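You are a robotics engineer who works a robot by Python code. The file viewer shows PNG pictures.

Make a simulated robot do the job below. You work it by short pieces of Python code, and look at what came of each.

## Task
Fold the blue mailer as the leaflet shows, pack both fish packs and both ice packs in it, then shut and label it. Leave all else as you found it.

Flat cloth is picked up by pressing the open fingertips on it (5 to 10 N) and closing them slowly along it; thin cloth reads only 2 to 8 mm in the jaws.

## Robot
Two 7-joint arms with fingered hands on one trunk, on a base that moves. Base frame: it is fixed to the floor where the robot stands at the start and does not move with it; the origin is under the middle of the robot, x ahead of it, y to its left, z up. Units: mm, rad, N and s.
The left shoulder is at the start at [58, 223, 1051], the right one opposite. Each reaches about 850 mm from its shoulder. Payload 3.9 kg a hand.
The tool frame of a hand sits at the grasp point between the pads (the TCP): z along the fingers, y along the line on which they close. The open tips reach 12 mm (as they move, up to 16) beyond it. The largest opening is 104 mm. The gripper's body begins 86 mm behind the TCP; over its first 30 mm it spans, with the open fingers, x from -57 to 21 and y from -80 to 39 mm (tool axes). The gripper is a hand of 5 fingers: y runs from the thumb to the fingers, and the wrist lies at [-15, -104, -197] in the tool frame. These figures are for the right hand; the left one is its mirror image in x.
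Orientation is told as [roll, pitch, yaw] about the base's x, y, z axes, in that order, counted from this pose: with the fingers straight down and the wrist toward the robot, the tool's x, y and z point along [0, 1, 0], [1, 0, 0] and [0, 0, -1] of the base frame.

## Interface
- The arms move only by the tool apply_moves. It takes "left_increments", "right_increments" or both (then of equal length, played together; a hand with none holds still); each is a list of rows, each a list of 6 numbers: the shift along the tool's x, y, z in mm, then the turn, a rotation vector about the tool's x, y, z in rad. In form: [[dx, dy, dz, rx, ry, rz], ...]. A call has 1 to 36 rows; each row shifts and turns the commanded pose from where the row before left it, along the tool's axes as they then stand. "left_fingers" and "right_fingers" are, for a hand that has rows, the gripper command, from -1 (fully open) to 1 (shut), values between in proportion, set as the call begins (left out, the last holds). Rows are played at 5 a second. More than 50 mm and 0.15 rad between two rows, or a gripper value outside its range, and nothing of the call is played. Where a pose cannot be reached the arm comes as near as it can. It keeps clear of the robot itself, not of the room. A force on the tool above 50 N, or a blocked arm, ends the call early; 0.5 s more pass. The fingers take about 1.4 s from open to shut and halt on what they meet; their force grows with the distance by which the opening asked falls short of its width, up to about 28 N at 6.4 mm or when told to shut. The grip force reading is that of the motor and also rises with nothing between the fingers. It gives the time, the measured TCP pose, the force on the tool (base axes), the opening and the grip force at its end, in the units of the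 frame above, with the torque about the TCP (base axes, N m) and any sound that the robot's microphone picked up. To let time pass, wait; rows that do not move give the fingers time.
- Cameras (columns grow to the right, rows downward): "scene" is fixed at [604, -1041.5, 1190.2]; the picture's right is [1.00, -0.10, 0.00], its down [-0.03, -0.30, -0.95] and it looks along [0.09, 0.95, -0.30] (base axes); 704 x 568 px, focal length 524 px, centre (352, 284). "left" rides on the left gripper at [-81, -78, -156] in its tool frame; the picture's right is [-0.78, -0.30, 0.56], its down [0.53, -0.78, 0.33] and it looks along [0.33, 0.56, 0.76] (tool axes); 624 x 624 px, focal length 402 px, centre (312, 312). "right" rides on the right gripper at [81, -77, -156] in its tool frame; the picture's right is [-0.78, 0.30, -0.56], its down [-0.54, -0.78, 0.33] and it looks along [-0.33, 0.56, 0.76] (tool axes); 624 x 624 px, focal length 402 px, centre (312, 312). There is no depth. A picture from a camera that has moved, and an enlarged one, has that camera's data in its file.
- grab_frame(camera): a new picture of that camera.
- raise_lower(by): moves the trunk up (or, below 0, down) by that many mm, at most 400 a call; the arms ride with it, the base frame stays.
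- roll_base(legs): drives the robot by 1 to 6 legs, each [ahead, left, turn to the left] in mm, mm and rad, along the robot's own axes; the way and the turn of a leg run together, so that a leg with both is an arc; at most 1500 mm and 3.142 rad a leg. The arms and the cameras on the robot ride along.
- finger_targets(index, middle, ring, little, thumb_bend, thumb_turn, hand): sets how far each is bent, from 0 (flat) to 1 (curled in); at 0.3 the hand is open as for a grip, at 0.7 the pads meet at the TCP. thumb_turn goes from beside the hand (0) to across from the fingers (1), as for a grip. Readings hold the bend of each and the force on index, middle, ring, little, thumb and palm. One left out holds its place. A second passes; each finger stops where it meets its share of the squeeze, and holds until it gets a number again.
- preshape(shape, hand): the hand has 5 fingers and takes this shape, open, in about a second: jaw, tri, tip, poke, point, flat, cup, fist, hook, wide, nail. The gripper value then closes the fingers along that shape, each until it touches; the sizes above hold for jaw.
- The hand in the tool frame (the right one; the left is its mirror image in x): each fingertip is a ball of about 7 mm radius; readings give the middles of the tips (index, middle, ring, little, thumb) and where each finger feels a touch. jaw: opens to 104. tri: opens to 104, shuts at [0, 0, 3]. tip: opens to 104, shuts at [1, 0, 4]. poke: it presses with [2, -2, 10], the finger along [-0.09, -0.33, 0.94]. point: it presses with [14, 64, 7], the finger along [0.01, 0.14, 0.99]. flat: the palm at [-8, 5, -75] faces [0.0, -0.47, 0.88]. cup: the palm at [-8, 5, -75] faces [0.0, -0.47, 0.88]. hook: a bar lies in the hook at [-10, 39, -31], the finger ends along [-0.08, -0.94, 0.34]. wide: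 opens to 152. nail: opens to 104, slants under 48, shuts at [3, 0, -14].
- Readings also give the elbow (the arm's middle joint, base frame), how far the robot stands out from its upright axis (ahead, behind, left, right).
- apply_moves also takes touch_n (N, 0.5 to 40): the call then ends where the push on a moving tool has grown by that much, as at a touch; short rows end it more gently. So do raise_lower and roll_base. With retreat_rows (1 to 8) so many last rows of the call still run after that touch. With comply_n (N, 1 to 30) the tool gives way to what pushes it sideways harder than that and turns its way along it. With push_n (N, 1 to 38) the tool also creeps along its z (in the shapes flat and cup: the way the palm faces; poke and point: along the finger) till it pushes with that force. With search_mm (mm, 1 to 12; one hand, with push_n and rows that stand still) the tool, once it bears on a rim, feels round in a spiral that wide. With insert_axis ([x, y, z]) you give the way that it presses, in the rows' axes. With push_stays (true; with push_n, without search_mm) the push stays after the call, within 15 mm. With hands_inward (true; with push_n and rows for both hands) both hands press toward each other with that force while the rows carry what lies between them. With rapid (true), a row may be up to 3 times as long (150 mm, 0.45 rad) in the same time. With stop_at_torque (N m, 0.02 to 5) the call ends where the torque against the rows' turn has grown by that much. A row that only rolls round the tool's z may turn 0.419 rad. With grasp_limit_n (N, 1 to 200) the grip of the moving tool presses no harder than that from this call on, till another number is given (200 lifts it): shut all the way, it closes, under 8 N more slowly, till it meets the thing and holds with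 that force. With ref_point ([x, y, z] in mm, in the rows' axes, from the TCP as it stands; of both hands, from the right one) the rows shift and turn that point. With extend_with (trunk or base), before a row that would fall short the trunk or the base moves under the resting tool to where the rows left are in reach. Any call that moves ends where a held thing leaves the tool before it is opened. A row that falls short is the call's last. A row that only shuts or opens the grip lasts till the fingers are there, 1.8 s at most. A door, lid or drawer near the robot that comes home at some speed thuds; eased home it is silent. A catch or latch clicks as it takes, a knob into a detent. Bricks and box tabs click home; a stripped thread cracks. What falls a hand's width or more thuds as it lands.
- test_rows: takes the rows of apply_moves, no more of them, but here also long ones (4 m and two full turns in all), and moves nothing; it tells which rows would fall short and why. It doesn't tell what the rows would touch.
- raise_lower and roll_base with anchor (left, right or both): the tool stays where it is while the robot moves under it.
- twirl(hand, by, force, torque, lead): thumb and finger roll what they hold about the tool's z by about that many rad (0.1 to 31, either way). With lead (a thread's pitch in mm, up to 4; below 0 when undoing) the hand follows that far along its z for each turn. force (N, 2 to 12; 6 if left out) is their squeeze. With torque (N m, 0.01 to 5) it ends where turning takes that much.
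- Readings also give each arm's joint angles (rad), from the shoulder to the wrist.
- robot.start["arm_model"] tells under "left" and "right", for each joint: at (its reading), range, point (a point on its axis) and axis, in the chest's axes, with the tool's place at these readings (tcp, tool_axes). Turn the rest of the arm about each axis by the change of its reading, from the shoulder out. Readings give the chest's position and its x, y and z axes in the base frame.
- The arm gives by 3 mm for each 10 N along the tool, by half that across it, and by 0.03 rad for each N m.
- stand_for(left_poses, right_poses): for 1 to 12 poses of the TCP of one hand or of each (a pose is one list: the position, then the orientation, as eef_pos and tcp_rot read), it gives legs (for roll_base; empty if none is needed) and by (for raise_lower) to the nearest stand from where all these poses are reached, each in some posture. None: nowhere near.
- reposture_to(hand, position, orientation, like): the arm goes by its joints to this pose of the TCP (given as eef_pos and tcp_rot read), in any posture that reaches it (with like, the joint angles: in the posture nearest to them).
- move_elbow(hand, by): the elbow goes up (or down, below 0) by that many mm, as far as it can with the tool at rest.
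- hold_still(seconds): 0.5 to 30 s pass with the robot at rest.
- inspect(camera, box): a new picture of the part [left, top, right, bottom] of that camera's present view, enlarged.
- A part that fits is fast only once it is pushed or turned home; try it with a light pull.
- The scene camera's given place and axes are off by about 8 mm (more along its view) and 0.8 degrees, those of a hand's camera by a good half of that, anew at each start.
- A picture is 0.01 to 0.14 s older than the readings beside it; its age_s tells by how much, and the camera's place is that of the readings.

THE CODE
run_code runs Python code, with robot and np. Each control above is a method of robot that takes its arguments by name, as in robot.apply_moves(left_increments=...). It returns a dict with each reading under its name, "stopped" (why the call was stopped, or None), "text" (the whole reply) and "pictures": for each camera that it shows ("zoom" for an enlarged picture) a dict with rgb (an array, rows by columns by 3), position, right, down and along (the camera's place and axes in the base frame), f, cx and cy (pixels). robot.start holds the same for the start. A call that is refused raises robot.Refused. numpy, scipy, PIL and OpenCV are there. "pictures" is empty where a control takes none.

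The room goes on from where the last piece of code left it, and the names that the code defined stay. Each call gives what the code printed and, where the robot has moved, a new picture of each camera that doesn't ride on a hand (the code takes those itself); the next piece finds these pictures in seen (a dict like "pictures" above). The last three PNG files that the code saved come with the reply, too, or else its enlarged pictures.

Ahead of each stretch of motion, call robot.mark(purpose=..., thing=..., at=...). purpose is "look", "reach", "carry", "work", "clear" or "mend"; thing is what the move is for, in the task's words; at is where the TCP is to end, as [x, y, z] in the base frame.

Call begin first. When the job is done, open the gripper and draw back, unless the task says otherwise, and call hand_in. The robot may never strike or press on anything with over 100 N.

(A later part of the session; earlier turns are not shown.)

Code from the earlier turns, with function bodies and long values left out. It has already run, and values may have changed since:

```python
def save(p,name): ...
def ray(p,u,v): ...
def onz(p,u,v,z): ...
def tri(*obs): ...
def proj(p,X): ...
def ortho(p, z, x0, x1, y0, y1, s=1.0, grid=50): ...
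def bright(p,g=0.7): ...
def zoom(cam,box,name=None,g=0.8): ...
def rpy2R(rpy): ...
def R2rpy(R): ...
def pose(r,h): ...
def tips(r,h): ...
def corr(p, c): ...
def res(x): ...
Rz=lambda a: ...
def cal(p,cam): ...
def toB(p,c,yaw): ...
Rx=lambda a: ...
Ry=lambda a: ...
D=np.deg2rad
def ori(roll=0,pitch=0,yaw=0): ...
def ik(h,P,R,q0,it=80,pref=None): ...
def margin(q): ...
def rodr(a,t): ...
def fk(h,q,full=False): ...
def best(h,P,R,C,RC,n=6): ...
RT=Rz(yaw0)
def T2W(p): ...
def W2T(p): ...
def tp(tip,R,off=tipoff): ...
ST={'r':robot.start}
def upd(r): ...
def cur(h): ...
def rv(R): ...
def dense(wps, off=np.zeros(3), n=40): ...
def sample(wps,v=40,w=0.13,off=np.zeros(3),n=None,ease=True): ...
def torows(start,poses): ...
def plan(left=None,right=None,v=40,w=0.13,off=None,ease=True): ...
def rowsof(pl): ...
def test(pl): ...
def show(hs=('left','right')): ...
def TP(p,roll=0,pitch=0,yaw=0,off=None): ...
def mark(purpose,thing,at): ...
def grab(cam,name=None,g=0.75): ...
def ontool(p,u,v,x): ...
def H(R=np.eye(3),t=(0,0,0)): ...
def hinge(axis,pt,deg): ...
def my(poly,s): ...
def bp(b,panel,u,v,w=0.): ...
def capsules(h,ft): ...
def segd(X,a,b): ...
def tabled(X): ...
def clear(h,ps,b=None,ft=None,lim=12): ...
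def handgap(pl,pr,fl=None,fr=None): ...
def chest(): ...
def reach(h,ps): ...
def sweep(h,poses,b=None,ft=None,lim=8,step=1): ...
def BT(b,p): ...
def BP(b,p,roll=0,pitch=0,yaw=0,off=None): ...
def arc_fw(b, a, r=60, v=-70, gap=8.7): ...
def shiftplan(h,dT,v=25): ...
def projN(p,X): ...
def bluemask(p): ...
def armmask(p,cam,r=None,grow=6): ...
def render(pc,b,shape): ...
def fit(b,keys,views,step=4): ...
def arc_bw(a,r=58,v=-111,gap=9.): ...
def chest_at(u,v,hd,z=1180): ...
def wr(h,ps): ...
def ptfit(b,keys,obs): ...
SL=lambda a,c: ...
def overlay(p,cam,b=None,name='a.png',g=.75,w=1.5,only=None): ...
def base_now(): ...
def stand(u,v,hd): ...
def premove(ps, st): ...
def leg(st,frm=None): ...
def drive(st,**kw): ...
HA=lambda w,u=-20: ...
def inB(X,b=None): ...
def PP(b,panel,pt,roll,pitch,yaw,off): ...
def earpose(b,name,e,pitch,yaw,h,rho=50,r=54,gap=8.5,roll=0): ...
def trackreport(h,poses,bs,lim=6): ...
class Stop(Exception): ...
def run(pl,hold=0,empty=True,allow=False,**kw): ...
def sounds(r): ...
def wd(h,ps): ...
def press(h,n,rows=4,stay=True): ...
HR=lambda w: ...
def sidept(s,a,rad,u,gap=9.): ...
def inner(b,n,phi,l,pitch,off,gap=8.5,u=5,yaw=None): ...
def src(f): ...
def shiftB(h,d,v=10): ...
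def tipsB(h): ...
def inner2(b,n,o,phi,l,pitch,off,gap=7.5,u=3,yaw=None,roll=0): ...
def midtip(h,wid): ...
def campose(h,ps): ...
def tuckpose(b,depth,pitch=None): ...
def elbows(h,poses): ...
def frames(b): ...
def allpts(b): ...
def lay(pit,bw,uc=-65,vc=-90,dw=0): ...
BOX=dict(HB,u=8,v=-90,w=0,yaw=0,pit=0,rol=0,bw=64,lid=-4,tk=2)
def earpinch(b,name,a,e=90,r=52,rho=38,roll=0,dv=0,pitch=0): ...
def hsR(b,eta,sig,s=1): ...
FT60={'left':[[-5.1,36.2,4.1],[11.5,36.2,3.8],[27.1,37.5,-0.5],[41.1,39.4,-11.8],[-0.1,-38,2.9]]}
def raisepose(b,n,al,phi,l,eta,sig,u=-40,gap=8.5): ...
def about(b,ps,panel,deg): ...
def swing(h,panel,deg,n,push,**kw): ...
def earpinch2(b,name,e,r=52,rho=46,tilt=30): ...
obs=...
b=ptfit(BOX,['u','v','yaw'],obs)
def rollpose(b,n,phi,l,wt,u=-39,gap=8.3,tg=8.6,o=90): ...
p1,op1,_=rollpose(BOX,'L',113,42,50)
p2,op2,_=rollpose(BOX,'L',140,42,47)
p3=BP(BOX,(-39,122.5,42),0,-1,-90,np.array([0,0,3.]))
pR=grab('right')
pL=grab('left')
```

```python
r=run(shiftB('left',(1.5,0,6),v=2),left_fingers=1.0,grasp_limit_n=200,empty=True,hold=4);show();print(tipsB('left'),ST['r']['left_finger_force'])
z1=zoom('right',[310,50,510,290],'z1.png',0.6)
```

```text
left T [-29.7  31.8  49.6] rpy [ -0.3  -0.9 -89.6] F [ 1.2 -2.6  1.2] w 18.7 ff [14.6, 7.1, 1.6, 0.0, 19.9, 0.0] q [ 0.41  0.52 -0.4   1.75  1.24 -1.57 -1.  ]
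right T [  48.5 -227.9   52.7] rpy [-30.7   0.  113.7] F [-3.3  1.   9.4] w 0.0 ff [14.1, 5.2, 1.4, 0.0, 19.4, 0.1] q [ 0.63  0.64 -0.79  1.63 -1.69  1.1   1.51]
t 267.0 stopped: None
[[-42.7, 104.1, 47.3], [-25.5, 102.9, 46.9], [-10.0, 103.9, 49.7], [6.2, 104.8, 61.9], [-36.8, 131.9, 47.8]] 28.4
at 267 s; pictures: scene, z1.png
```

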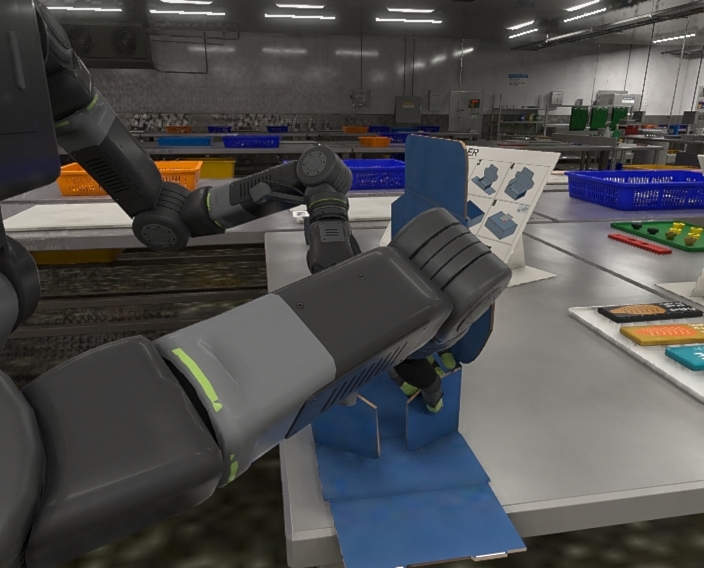

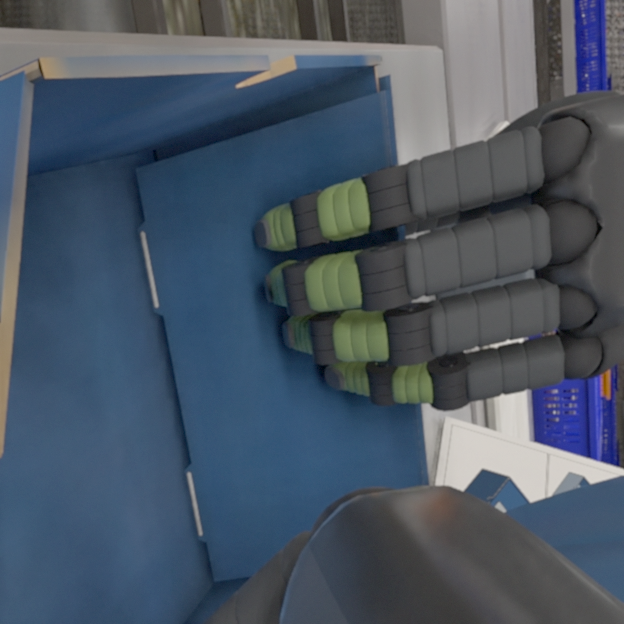

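```python
p4=BP(BOX,(-30,113,21),0,4,-90,np.array([0,0,3.]))
FT32=[[-5,23,4],[11.3,23,4],[27,24,-0.5],[41.5,26,-12],[0,-24,3]]
print(clear('left',p4,dict(BOX,iL=157),FT32,lim=12))
r=upd(robot.apply_moves(left_increments=[[0]*6],left_fingers=0.36));sounds(r)
run(plan(left=[p4],v=7,w=0.045),empty=True);show();print(tipsB('left'))
z1=zoom('right',[310,50,510,290],'z1.png',0.6)
```

```text
{'middle3-iL': -3.4, 'index3-iL': -3.3, 'ring3-iL': -0.6, 'thumb1-oL': 0.2, 'thumb1-sL': 0.2, 'thumb3-oL': 0.2, 'thumb3-eFL': 3.7, 'thumb2-oL': 4.5, 'thumb1-iL': 5.0, 'little3-iL': 5.8, 'thumb1-eFL': 6.1, 'thumb2-eFL': 7.7, 'thumb2-sL': 8.6, 'index2-iL': 8.9, 'index3-base': 11.7, 'middle3-base': 11.7}
left T [-21.   22.   22.9] rpy [  0.    4.  -89.5] F [-0.3 -1.   1. ] w 34.2 ff [1.4, 0.1, 0.0, 0.0, 0.0, 0.0] q [ 0.44  0.48 -0.48  1.69  1.13 -1.54 -1.  ]
right T [  48.6 -227.8   52.6] rpy [-30.7   0.  113.6] F [-3.1 -0.4  9.1] w 0.0 ff [14.1, 5.9, 1.1, 0.0, 19.9, 0.0] q [ 0.63  0.64 -0.79  1.63 -1.69  1.1   1.51]
t 271.1 stopped: None
[[-34.4, 87.3, 17.2], [-16.0, 85.7, 17.1], [-1.1, 86.3, 21.6], [14.4, 83.7, 33.2], [-28.9, 135.3, 21.5]]
at 271 s; pictures: scene, z1.png
```

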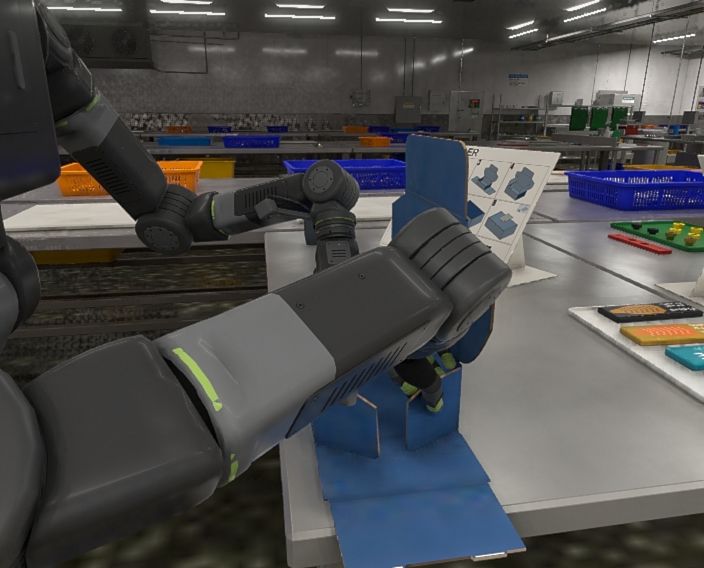

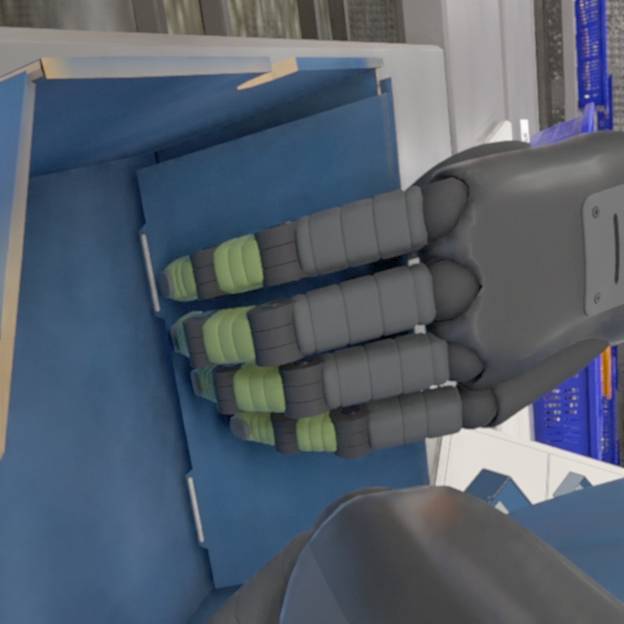

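```python
p5=BP(BOX,(-29,121,23),0,2,-90,np.array([0,0,3.]))
r=run(plan(left=[p5],v=2,w=0.045,ease=False),left_fingers=1.0,empty=True,hold=5);show();print(tipsB('left'),ST['r']['left_finger_force'])
z1=zoom('right',[310,50,510,290],'z1.png',0.6);pL=grab('left');overlay(pL,'left',BOX,'l.png',only=['fw','oL','iL','eFR','base','bw'])
```

```text
left T [-22.4  32.6  24.8] rpy [  0.1   2.  -89.3] F [ 0.9 -4.4 -0.5] w 11.9 ff [14.1, 6.2, 2.4, 1.5, 20.5, 0.0] q [ 0.41  0.51 -0.45  1.7   1.17 -1.54 -1.02]
right T [  50.5 -228.5   51.3] rpy [-30.7   0.  113.4] F [1.1 0.6 9.4] w 0.0 ff [15.3, 3.8, 1.5, 0.1, 20.5, 0.0] q [ 0.64  0.64 -0.79  1.62 -1.69  1.09  1.51]
t 273.6 stopped: None
[[-36.1, 110.3, 21.4], [-18.8, 107.8, 21.2], [-1.9, 108.8, 24.0], [12.0, 109.7, 36.8], [-30.4, 128.0, 24.8]] 27.9
at 274 s; pictures: scene, z1.png, l.png
```

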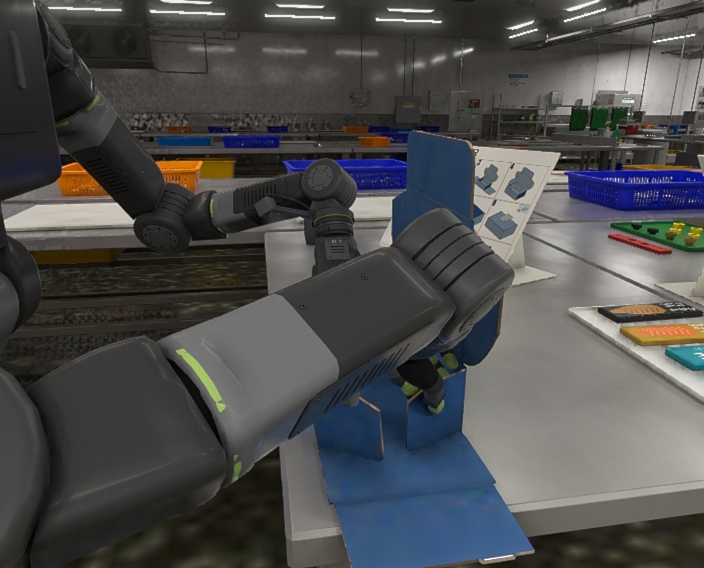

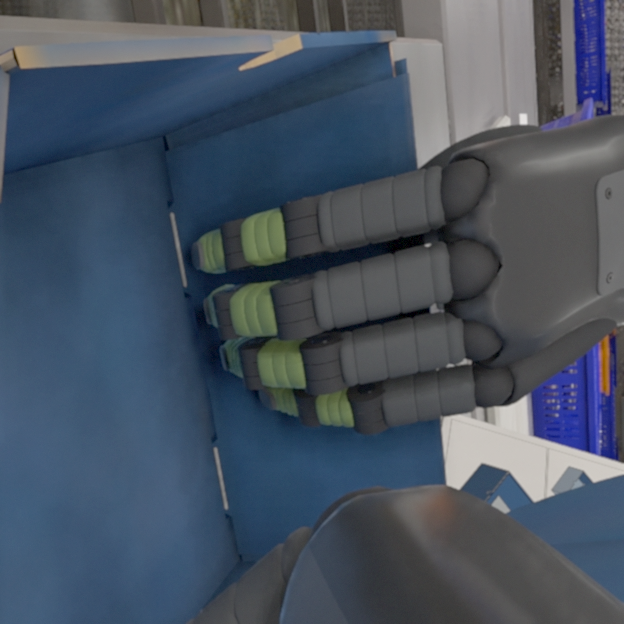

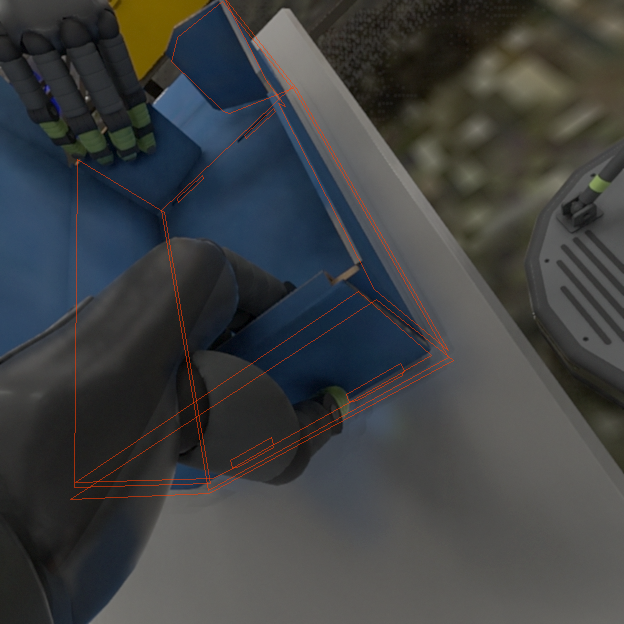

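```python
pR=grab('right')
z1=zoom('right',[345,200,415,280],'z1.png',0.5);z2=zoom('right',[335,85,405,165],'z2.png',0.5);z3=zoom('left',[280,230,460,410],'z3.png',0.6)
obs=[(pL,'left','oL',(-81,127.5,-1.5),(432,353)),(pL,'left','oL',(-81,209,-1.5),(357,278)),(pL,'left','fw',(-160.5,124,0),(358,261)),(pL,'left','fw',(-160.5,-124,0),(220,2)),(pL,'left','base',(42.3,-120.6,1.5),(185,192)),(pL,'left','base',(-42.3,-120.6,1.5),(253,125)),(pR,'right','base',(80,127.5,1.5),(383,266)),(pR,'right','base',(-80,127.5,1.5),(354,102))]
b=ptfit(dict(BOX,w=0.01,rol=0.01),['u','v','yaw','w','rol'],obs)
```

```text
ptfit {'u': 11.7, 'v': -92.5, 'yaw': 1.5, 'w': 2.5, 'rol': 1.5} [10. -3. -0. -0. -8. 10. -5. -1.  2. -0.  2.  1. -0. -1. -2. -2.]
at 274 s; pictures: z1.png, z2.png, z3.png
```

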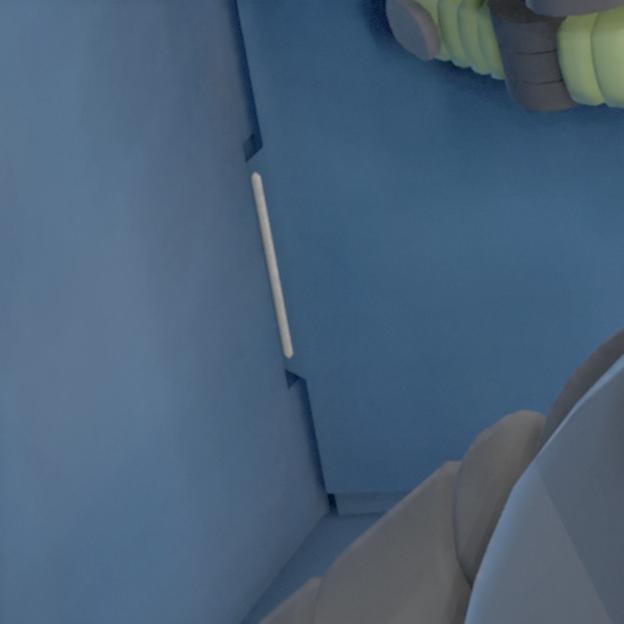

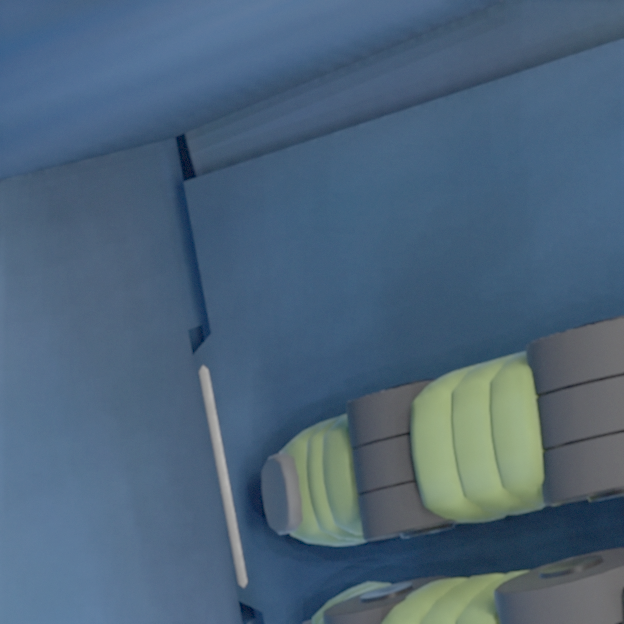

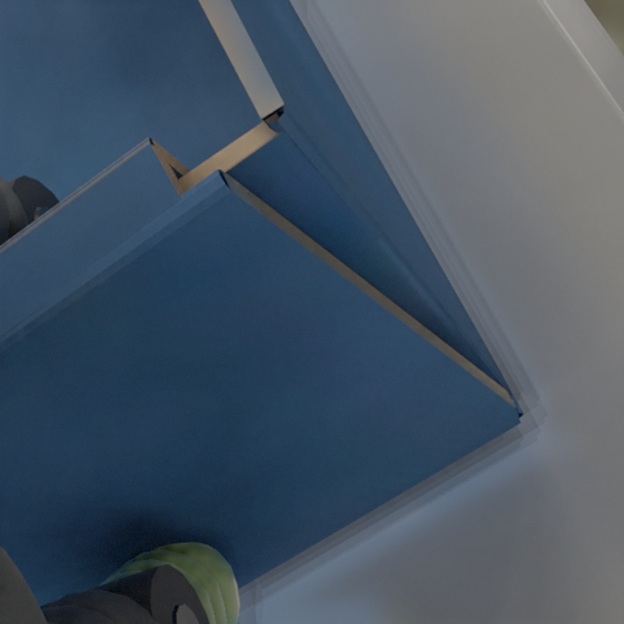

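```python
BOX.update(u=b['u'],v=b['v'],yaw=b['yaw'])
r=press('left',20,rows=8,stay=True);show();print(tipsB('left'),ST['r']['left_finger_force'])
pR=grab('right')
z1=zoom('right',[335,85,435,285],'z1.png',0.5);z3=zoom('left',[280,230,460,410],'z3.png',0.6)
```

```text
left T [-21.3  32.2  18. ] rpy [  0.7   1.6 -89.5] F [-2.7  0.6 19.1] w 12.5 ff [14.4, 7.6, 2.8, 2.3, 27.5, 0.1] q [ 0.4   0.5  -0.45  1.68  1.17 -1.51 -1.05]
right T [  50.1 -228.1   51.1] rpy [-31.    0.1 113.4] F [ 3.3  1.9 10.3] w 0.0 ff [14.4, 3.7, 2.8, 0.1, 20.1, 0.1] q [ 0.64  0.64 -0.79  1.62 -1.69  1.09  1.5 ]
t 275.3 stopped: None
[[-34.0, 113.7, 15.0], [-18.9, 113.1, 15.0], [-2.9, 113.2, 19.2], [12.6, 111.9, 30.4], [-30.5, 131.8, 18.0]] 27.8
at 275 s; pictures: scene, z1.png, z3.png
```

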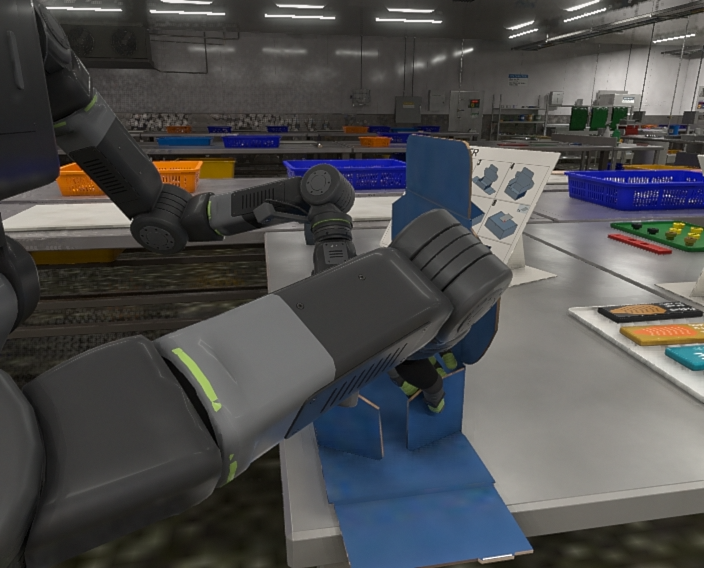

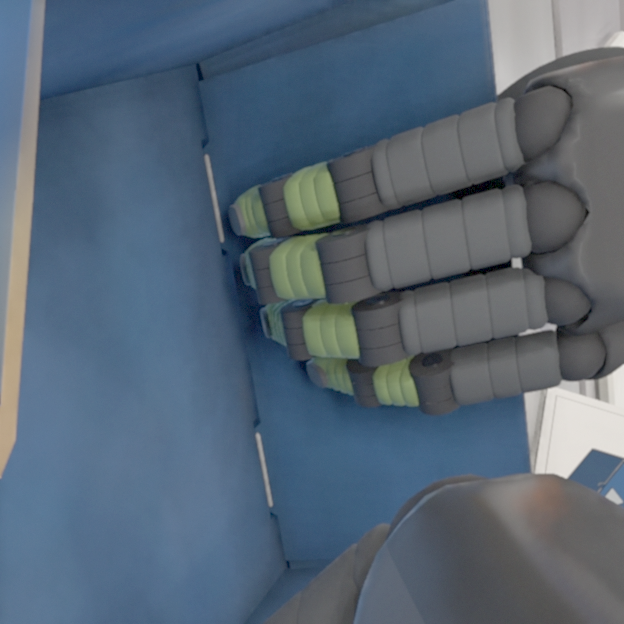

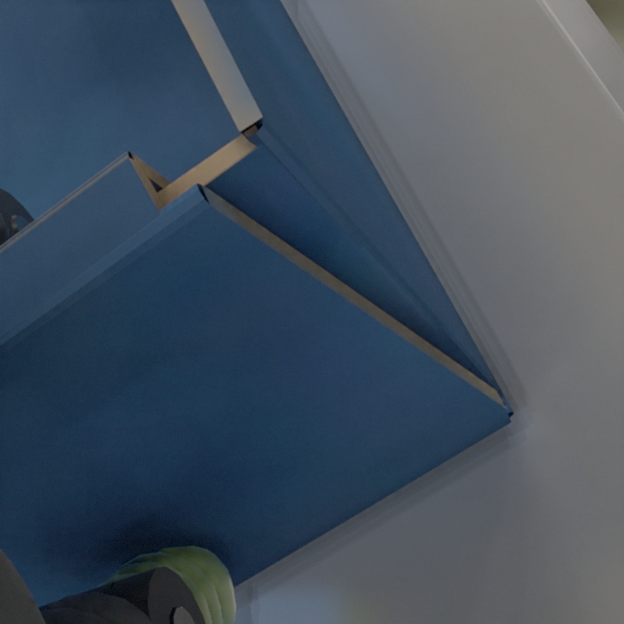

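```python
P,R=cur('left');c=tips(ST['r'],'left')[[0,4]].mean(0)
ax=RT@Rz(D(BOX['yaw']))@np.array([-1.,0,0])
def rotabout(ps,c,ax,deg):
    Q=rodr(ax,D(deg));return c+Q@(ps[0]-c),Q@ps[1]
p6=rotabout((P,R),c,ax,19);p6=(p6[0]+[0,0,6.5],p6[1])
print(np.rad2deg(R2rpy(RT.T@p6[1])).round(1),inB(p6[0]),clear('left',p6,BOX,None,lim=6))
r=run(plan(left=[p6],v=5,w=0.06),empty=True,allow=True);show();print(tipsB('left'))
```

```text
[  1.1 -17.4 -89.6] [-29.7 125.9  23.5] {'little1-sL': -4.9, 'little1-iL': -4.9, 'thumb3-oL': -4.7, 'little3-iL': -4.1, 'ring3-iL': -1.6, 'thumb3-eFL': -1.6, 'index1-sL': -1.4, 'index1-iL': -1.4, 'little3-eBL': -1.3, 'index3-iL': -0.8, 'little2-iL': -0.7, 'middle3-iL': -0.1, 'little1-oL': 0.2, 'ring3-eFL': 1.0, 'thumb3-iL': 1.2, 'little3-oL': 1.9, 'index3-eFL': 2.0, 'little2-eBL': 2.1, 'little2-sL': 2.3, 'middle3-eFL': 2.4, 'index2-iL': 2.8, 'ring1-sL': 3.1, 'ring1-iL': 3.1, 'index1-eFL': 3.3, 'ring3-eBL': 3.5, 'index1-oL': 4.2, 'ring3-oL': 4.3, 'middle1-sL': 4.6, 'middle1-iL': 4.6, 'little1-eBL': 4.6, 'index3-oL': 5.2, 'little2-oL': 5.2, 'index2-eFL': 5.5, 'middle3-oL': 5.8}
left T [-21.6  31.9  17.8] rpy [  0.8 -13.8 -91.5] F [-1.3 -8.2 10.3] w 11.5 ff [13.7, 4.4, 1.6, 21.6, 35.7, 0.0] q [ 0.33  0.51 -0.32  1.57  1.43 -1.47 -1.29]
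right T [  50.7 -228.9   51. ] rpy [-30.9   0.1 113.4] F [2.4 2.3 8.6] w 0.0 ff [13.6, 3.2, 3.6, 0.0, 19.1, 0.0] q [ 0.64  0.64 -0.79  1.62 -1.69  1.09  1.51]
t 277.2 stopped: None
[[-33.7, 113.8, 17.5], [-19.2, 112.8, 17.2], [-3.7, 112.7, 22.1], [12.2, 111.4, 33.8], [-29.8, 132.0, 15.9]]
at 277 s; pictures: scene
```

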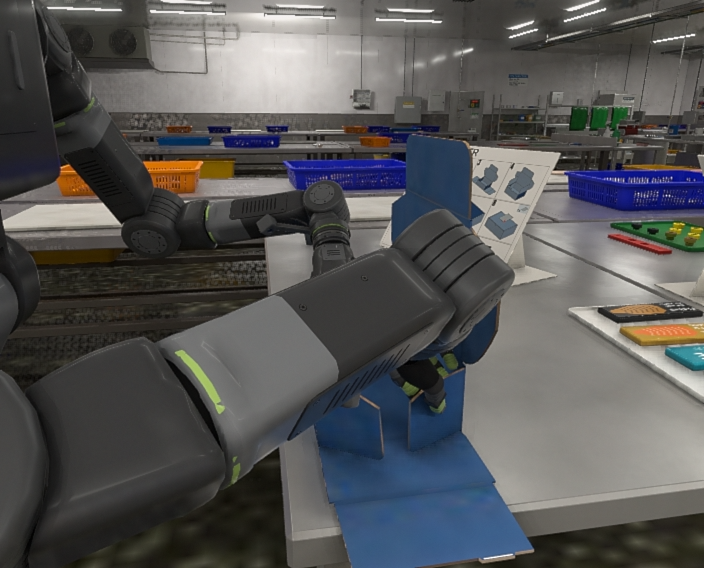

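```python
r=ST['r'];print([l for l in r['text'].split('\n') if 'left' in l and ('touch' in l or 'feel' in l or 'bend' in l or 'torque' in l)], [k for k in r if 'touch' in k])
pR=grab('right','r.png');pL=grab('left','l.png')
z1=zoom('right',[335,85,535,285],'z1.png',0.5)
```

```text
['left_wrist_torque: [1.76, 0.25, -1.15]', 'left_bend: [0.68, 0.68, 0.67, 0.66, 0.66, 1.0]', 'left_touch: [[-4.0, 6.5, 1.6], [10.7, 6.3, 2.5], [27.1, 7.2, -2.6], [48.9, 18.4, -59.5], [0.4, -3.5, 1.1]]'] ['left_touch', 'right_touch']
at 277 s; pictures: r.png, l.png, z1.png
```

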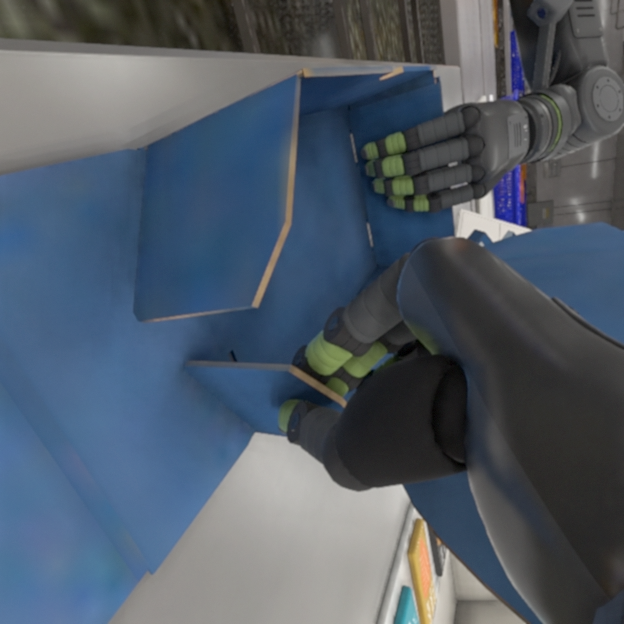

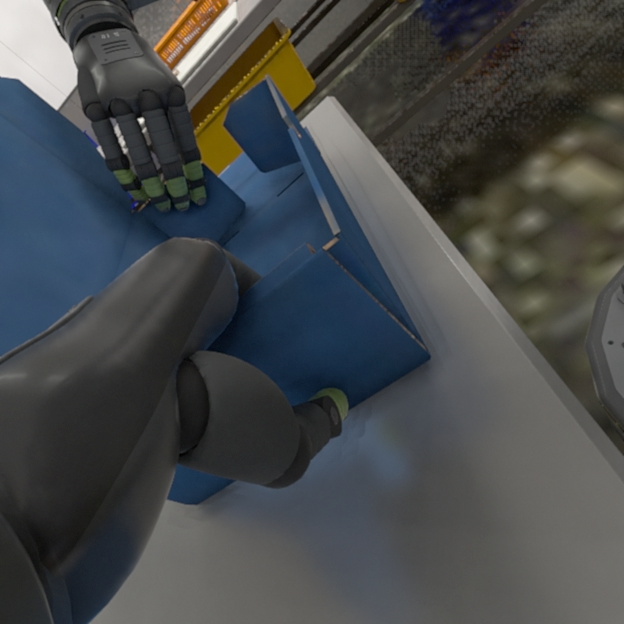

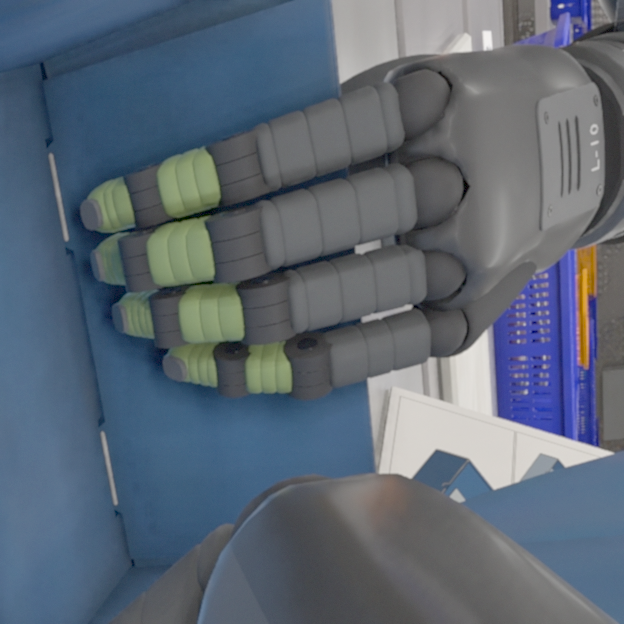

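```python
z1=zoom('right',[350,210,400,275],'z1.png',0.5);z2=zoom('left',[280,210,360,290],'z2.png',0.5);z3=zoom('right',[405,50,465,110],'z3.png',0.5)
```

```text
at 277 s; pictures: z1.png, z2.png, z3.png
```

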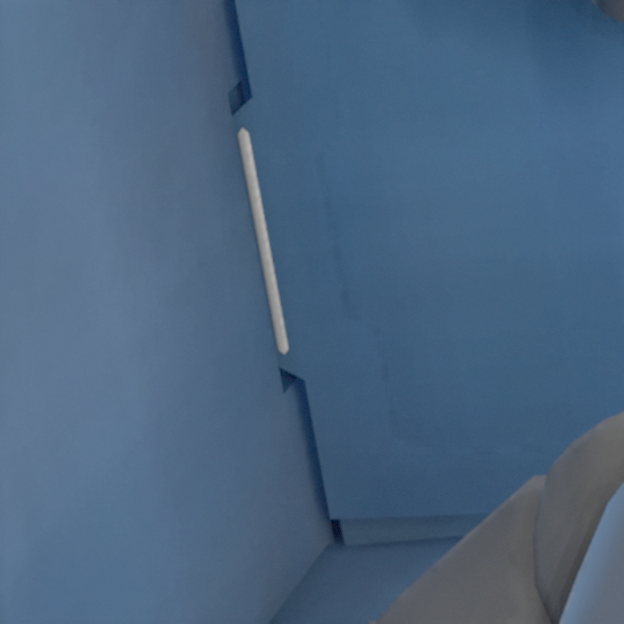

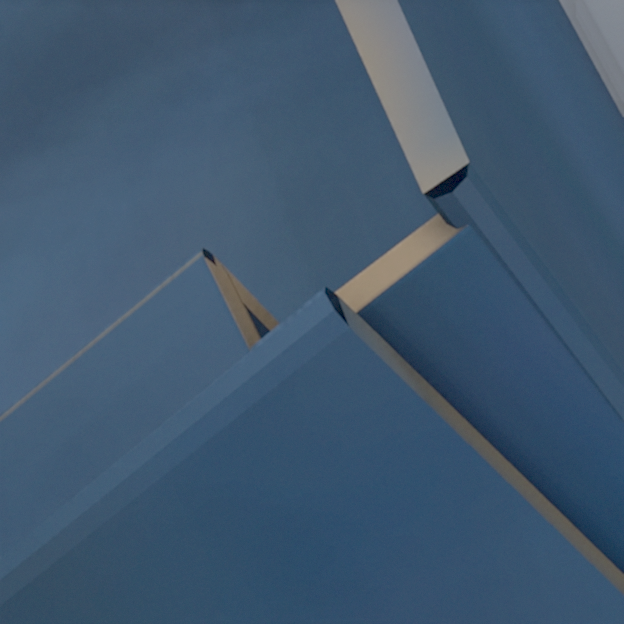

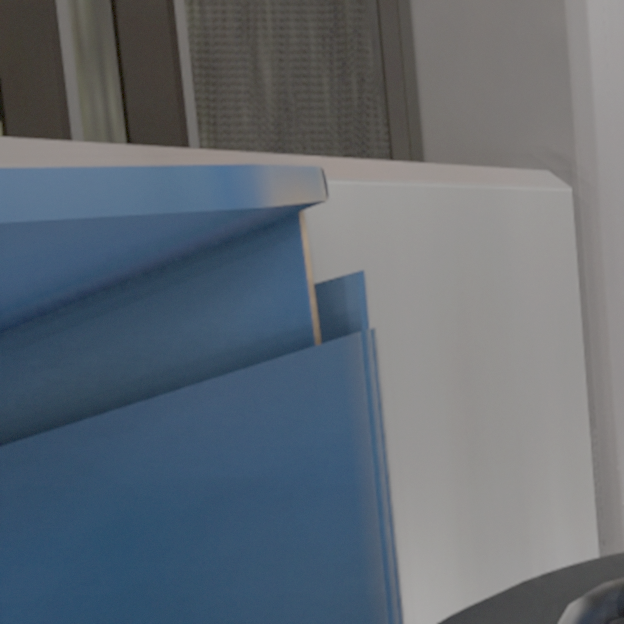

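```python
P,R=cur('left');c=tips(ST['r'],'left')[[0,4]].mean(0)
p7=rotabout((P,R),c,ax,-14);p7=(p7[0]+[0,0,3],p7[1])
r=run(plan(left=[p7],v=5,w=0.08),empty=True,allow=True)
r=upd(robot.apply_moves(left_increments=[[0]*6],left_fingers=0.55));sounds(r);show();print(tipsB('left'))
z1=zoom('right',[335,85,535,285],'z1.png',0.5);z2=zoom('right',[350,210,400,275],'z2.png',0.5)
```

```text
left T [-24.7  34.2  15.8] rpy [ -0.5  -2.9 -89. ] F [1.1 0.1 0.2] w 25.3 ff [0.0, 0.0, 0.1, 0.0, 0.0, 0.0] q [ 0.38  0.52 -0.41  1.66  1.25 -1.49 -1.09]
right T [  50.5 -228.2   50.8] rpy [-30.9   0.2 113.3] F [0.7 0.  9.1] w 0.0 ff [14.4, 2.5, 3.0, 0.0, 19.8, 0.1] q [ 0.64  0.64 -0.79  1.62 -1.69  1.09  1.51]
t 280.7 stopped: None
[[-38.1, 109.0, 12.7], [-22.8, 108.2, 12.9], [-6.3, 107.8, 16.7], [10.4, 106.3, 29.7], [-33.5, 146.6, 11.7]]
at 281 s; pictures: scene, z1.png, z2.png
```

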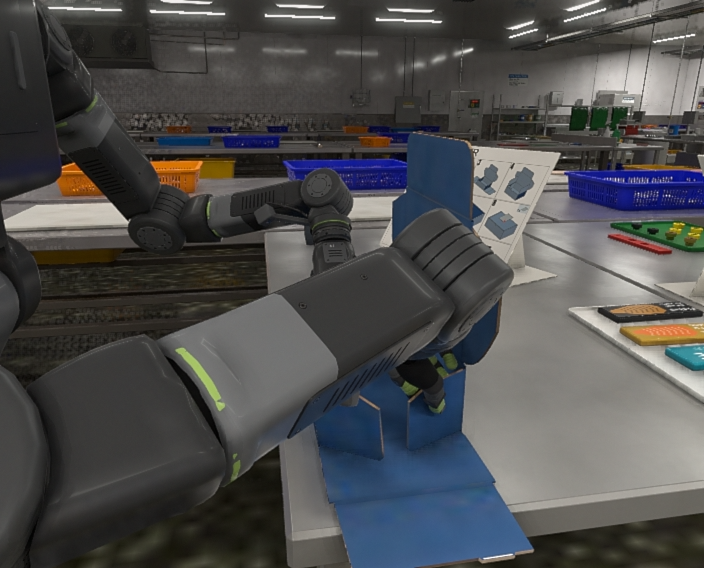

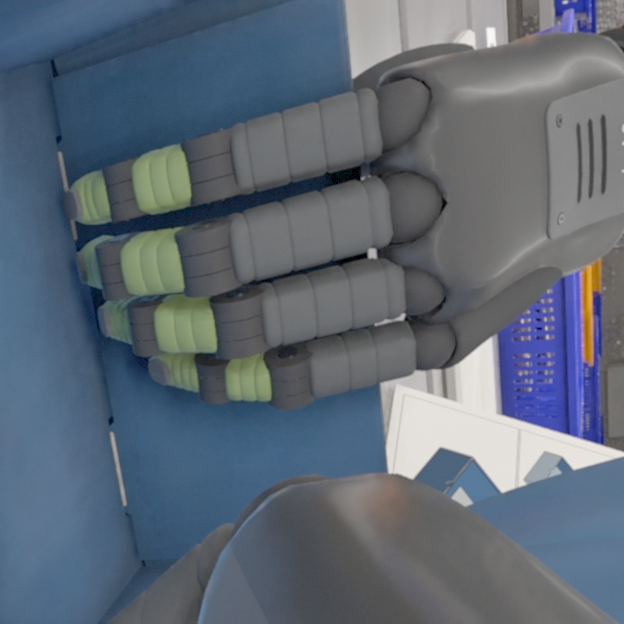

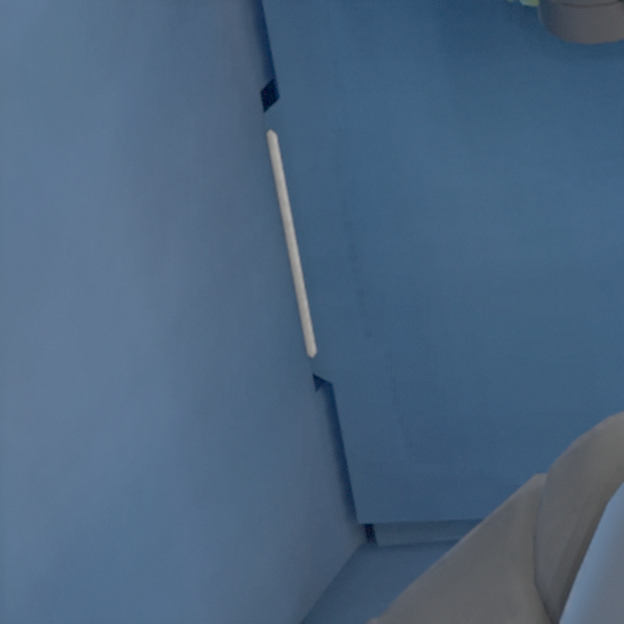

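```python
hv=BP(BOX,(-12,122,104),0,12,-90,np.array([4,6,4.]))
P,R=cur('left')
pl=plan(left=[(P+[0,0,70],R),hv],v=25,w=0.1);sweep('left',pl['left'],BOX,None,lim=4)
run(pl)
r=upd(robot.apply_moves(left_increments=[[0]*6],left_fingers=1.0));sounds(r);show();print(tipsB('left'))
pR=grab('right');overlay(pR,'right',BOX,'r.png');pL=grab('left');overlay(pL,'left',BOX,'l.png',only=['fw','oL','iL','eFR','base','bw'])
z1=zoom('left',[300,280,500,480],'z1.png',0.6)
```

```text
clearance left {'index3-iL': (3.5, 2)}
left T [ -6.   34.6 109.5] rpy [  0.   11.9 -88.6] F [ 0.3  0.9 -0.8] w 0.1 ff [0.0, 0.1, 0.1, 0.1, 0.0, 0.1] q [ 0.65  0.51 -0.54  1.78  1.15 -1.75 -0.78]
right T [  50.4 -228.2   51.3] rpy [-30.7   0.2 113.5] F [1.2 1.  9.9] w 0.0 ff [14.6, 2.5, 3.0, 0.0, 19.8, 0.1] q [ 0.64  0.64 -0.79  1.62 -1.69  1.09  1.51]
t 284.2 stopped: None
[[-20.0, 124.0, 104.0], [-3.4, 127.0, 105.3], [12.7, 123.7, 108.9], [28.0, 120.4, 121.1], [-14.4, 132.7, 107.0]]
at 284 s; pictures: scene, r.png, l.png, z1.png
```

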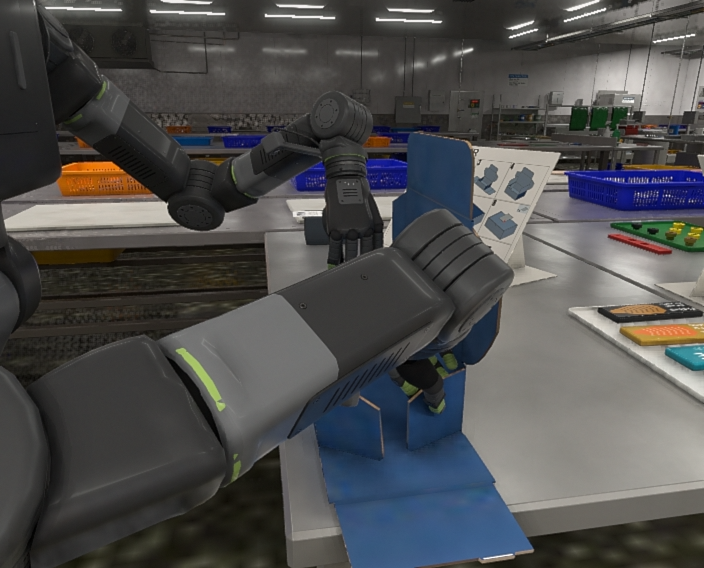

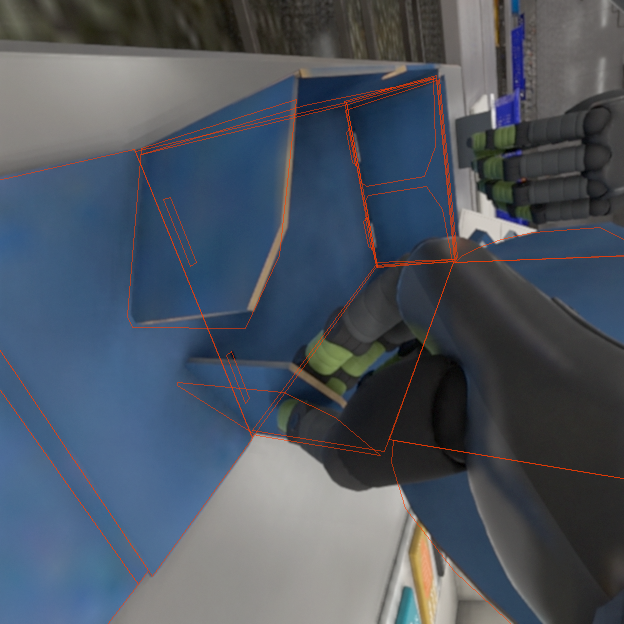

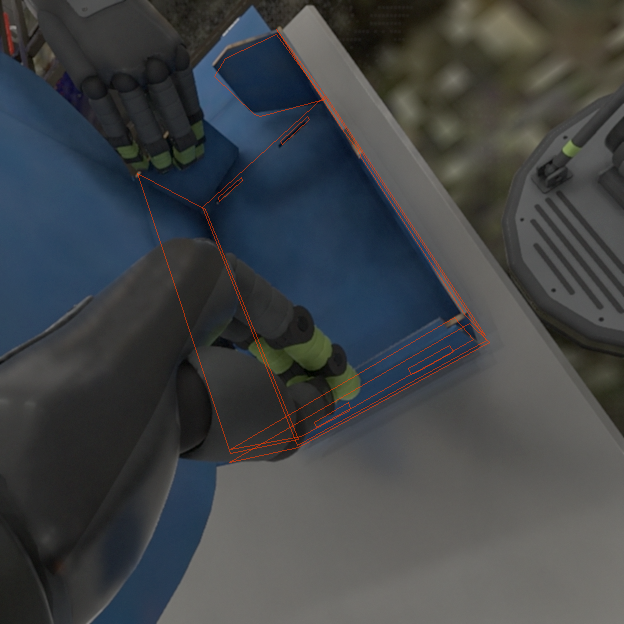

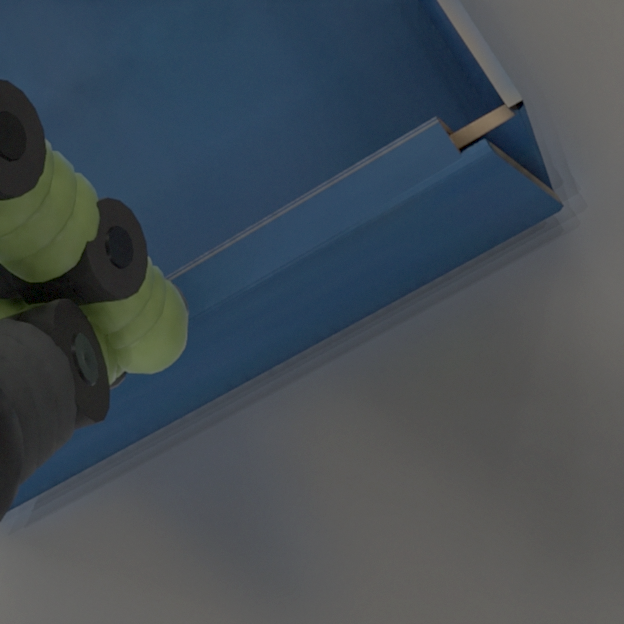

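```python
z2=zoom('right',[405,50,465,110],'z2.png',0.5)
c1=cal(z1,'left')
for w_ in (82,85,88): print(w_,inB(onz(c1,437,119,853.2+w_)),inB(onz(c1,170,278,853.2+w_)),inB(onz(c1,487,139,853.2+w_-3)))
print(inB(onz(c1,563,207,853.2-3)),inB(onz(c1,563,207,853.2+1)))
```

```text
82 [-71.  119.1  82. ] [-19.5 119.   82. ] [-75.5 125.2  79. ]
85 [-71.3 119.9  85. ] [-20.6 119.7  85. ] [-75.7 125.8  82. ]
88 [-71.6 120.6  88. ] [-21.7 120.5  88. ] [-75.9 126.5  85. ]
[-74.7 127.9  -3. ] [-74.9 128.5   1. ]
at 284 s; pictures: z2.png
```

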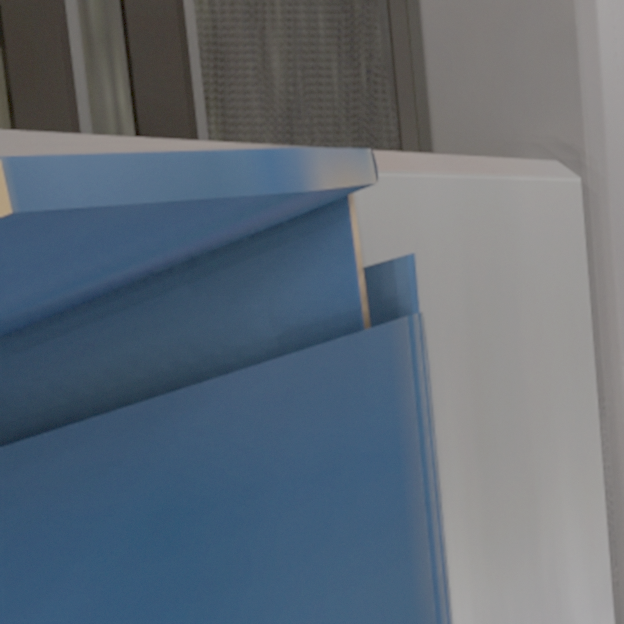

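```python
run(shiftB('left',(2,-2.5,-10),v=5))
r=press('left',24,rows=10,stay=False);show();print(tipsB('left'),r['left_touch'])
z1=zoom('right',[335,85,535,285],'z1.png',0.5);z2=zoom('right',[350,210,400,275],'z2.png',0.5)
```

```text
> heard: click, click
left T [-2.8 28.2 90.5] rpy [  0.9  11.5 -88.4] F [ 0.2 -1.5 24.3] w 0.1 ff [0.0, 0.0, 0.0, 0.0, 0.1, 0.1] q [ 0.63  0.5  -0.56  1.75  1.12 -1.69 -0.81]
right T [  50.3 -228.2   51.5] rpy [-30.9   0.2 113.5] F [3.2 2.4 8.5] w 0.0 ff [14.3, 2.8, 3.3, 0.0, 19.6, 0.0] q [ 0.64  0.64 -0.79  1.62 -1.69  1.09  1.51]
t 288.0 stopped: None
Traceback (most recent call last):
  File "code146", line 3, in <module>
    r=press('left',24,rows=10,stay=False);show();print(tipsB('left'),r['left_touch'])
                                                                     ~^^^^^^^^^^^^^^
KeyError: 'left_touch'
at 288 s; pictures: scene
```

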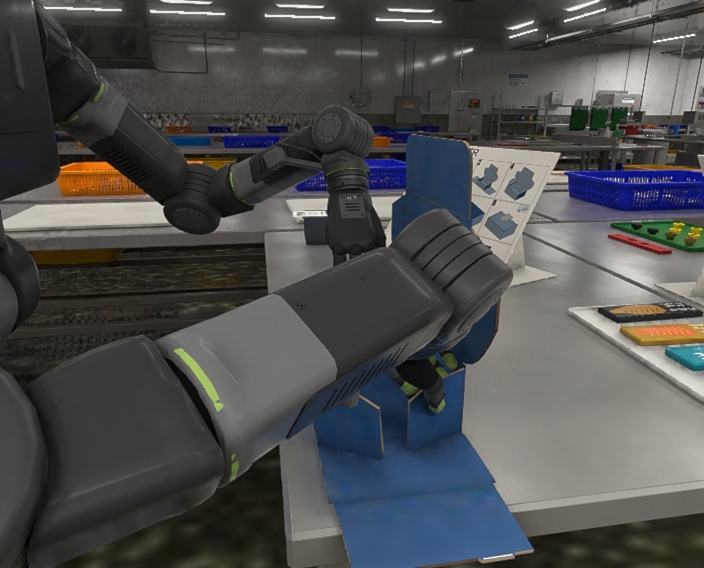

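```python
print(tipsB('left'))
z1=zoom('right',[335,85,535,285],'z1.png',0.5)
pR=grab('right');overlay(pR,'right',BOX,'r.png');pL=grab('left');overlay(pL,'left',BOX,'l.png',only=['fw','oL','iL','eFR','eBR','base','bw','oR'])
```

```text
[[-17.1, 124.0, 88.8], [0.3, 120.1, 88.3], [16.3, 117.4, 90.7], [30.8, 114.1, 102.8], [-9.8, 116.7, 90.3]]
at 288 s; pictures: z1.png, r.png, l.png
```

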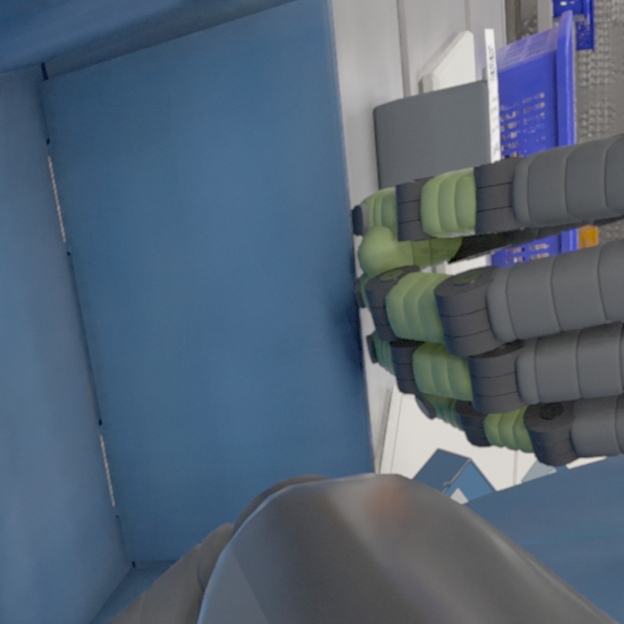

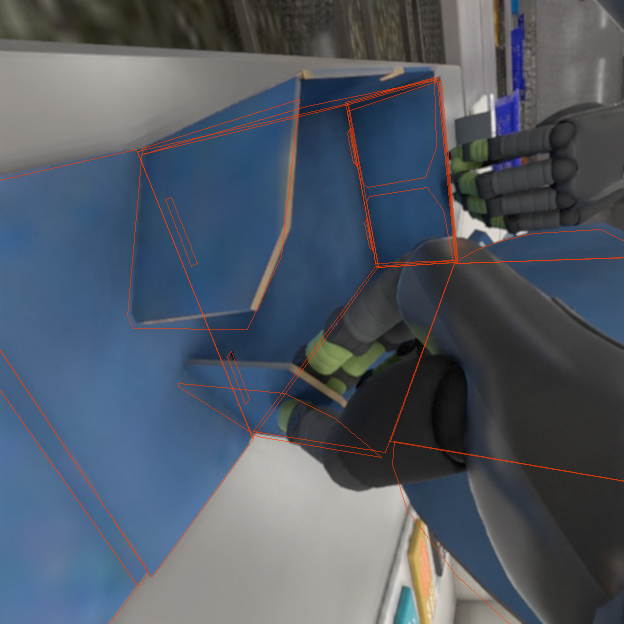

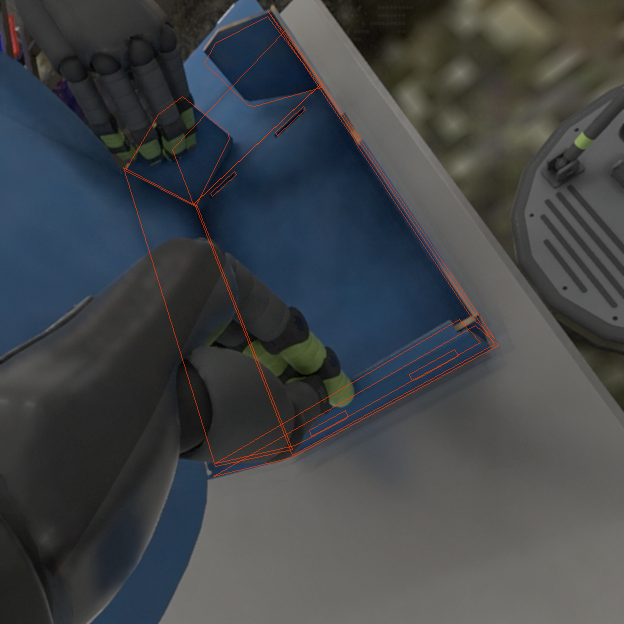

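```python
obs=[(pL,'left','base',(42.3,-120.6,1.5),(223,184)),(pL,'left','base',(-42.3,-120.6,1.5),(291,123)),(pR,'right','base',(80,127.5,1.5),(377,267)),(pR,'right','base',(-80,127.5,1.5),(348,104)),(pR,'right','base',(80,-127.5,1.5),(253,433)),(pR,'right','oR',(81,-209,1.5),(150,574)),(pR,'right','fw',(-160.5,-124,0),(301,73)),(pR,'right','eFR',(-87,-199.5,0),(137,323)),(pR,'right','eFR',(-143,-199.5,0),(254,309)),(pR,'right','eBR',(87,-199.5,0),(188,361)),(pL,'left','fw',(-160.5,124,0),(478,319))]
b=ptfit(dict(BOX,fw=86),['u','v','yaw','fw','eFR','eBR'],obs);BOX.update(b)
P,R=cur('right');T60=np.array([0,-37,3.])
wps=[(P-R[:,2]*25+[0,0,22],R),BP(BOX,(-20,-150,108),-8,0,98),BP(BOX,(-47,-180,70),0,0,90,T60),BP(BOX,(-47,-165,50),0,0,90,T60),BP(BOX,(-47,-105,50),0,0,90,T60)]
wps2=[BP(BOX,(-47,-150,56),0,0,90,T60),BP(BOX,(-50,-175,95),0,0,90,T60),TP((-70,-400,170),0,-15,90)]
pl=plan(right=wps,v=24);print(len(pl['right']),robot.test_rows(**rowsof(pl))['text'][:80]);sweep('right',pl['right'][:-4],dict(BOX,bw=86),FT60['right'],lim=8)
print(min(handgap(cur('left'),p,None,FT60['right']) for p in pl['right']))
pl2=plan(right=wps+wps2,v=40);print(robot.test_rows(**rowsof(pl2))['text'][:80]);print(elbows('right',pl2['right'])[-1])
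```

```text
ptfit {'u': 11.7, 'v': -91.7, 'yaw': 0.8, 'fw': 85.7, 'eFR': 53.3, 'eBR': 68.0} [ 2. -0.  2. -2.  2.  1.  2.  1. -1.  4.  0.  1.  1.  3.  2. -2. -2. -0. -0. -0.  3. -1.]
13 every row is in reach
right fingertips at the last pose, as now bent (base frame
 clearance right {}
(77.6, 'middle1', 'ring1')
every row is in reach
right fingertips at the last pose, as now bent (base frame
([-335.0, -658.0, 379.0], 0, [1.0, 1.36, -1.18, 1.8, -0.82, 1.15, 1.73])
at 288 s; pictures: scene
```

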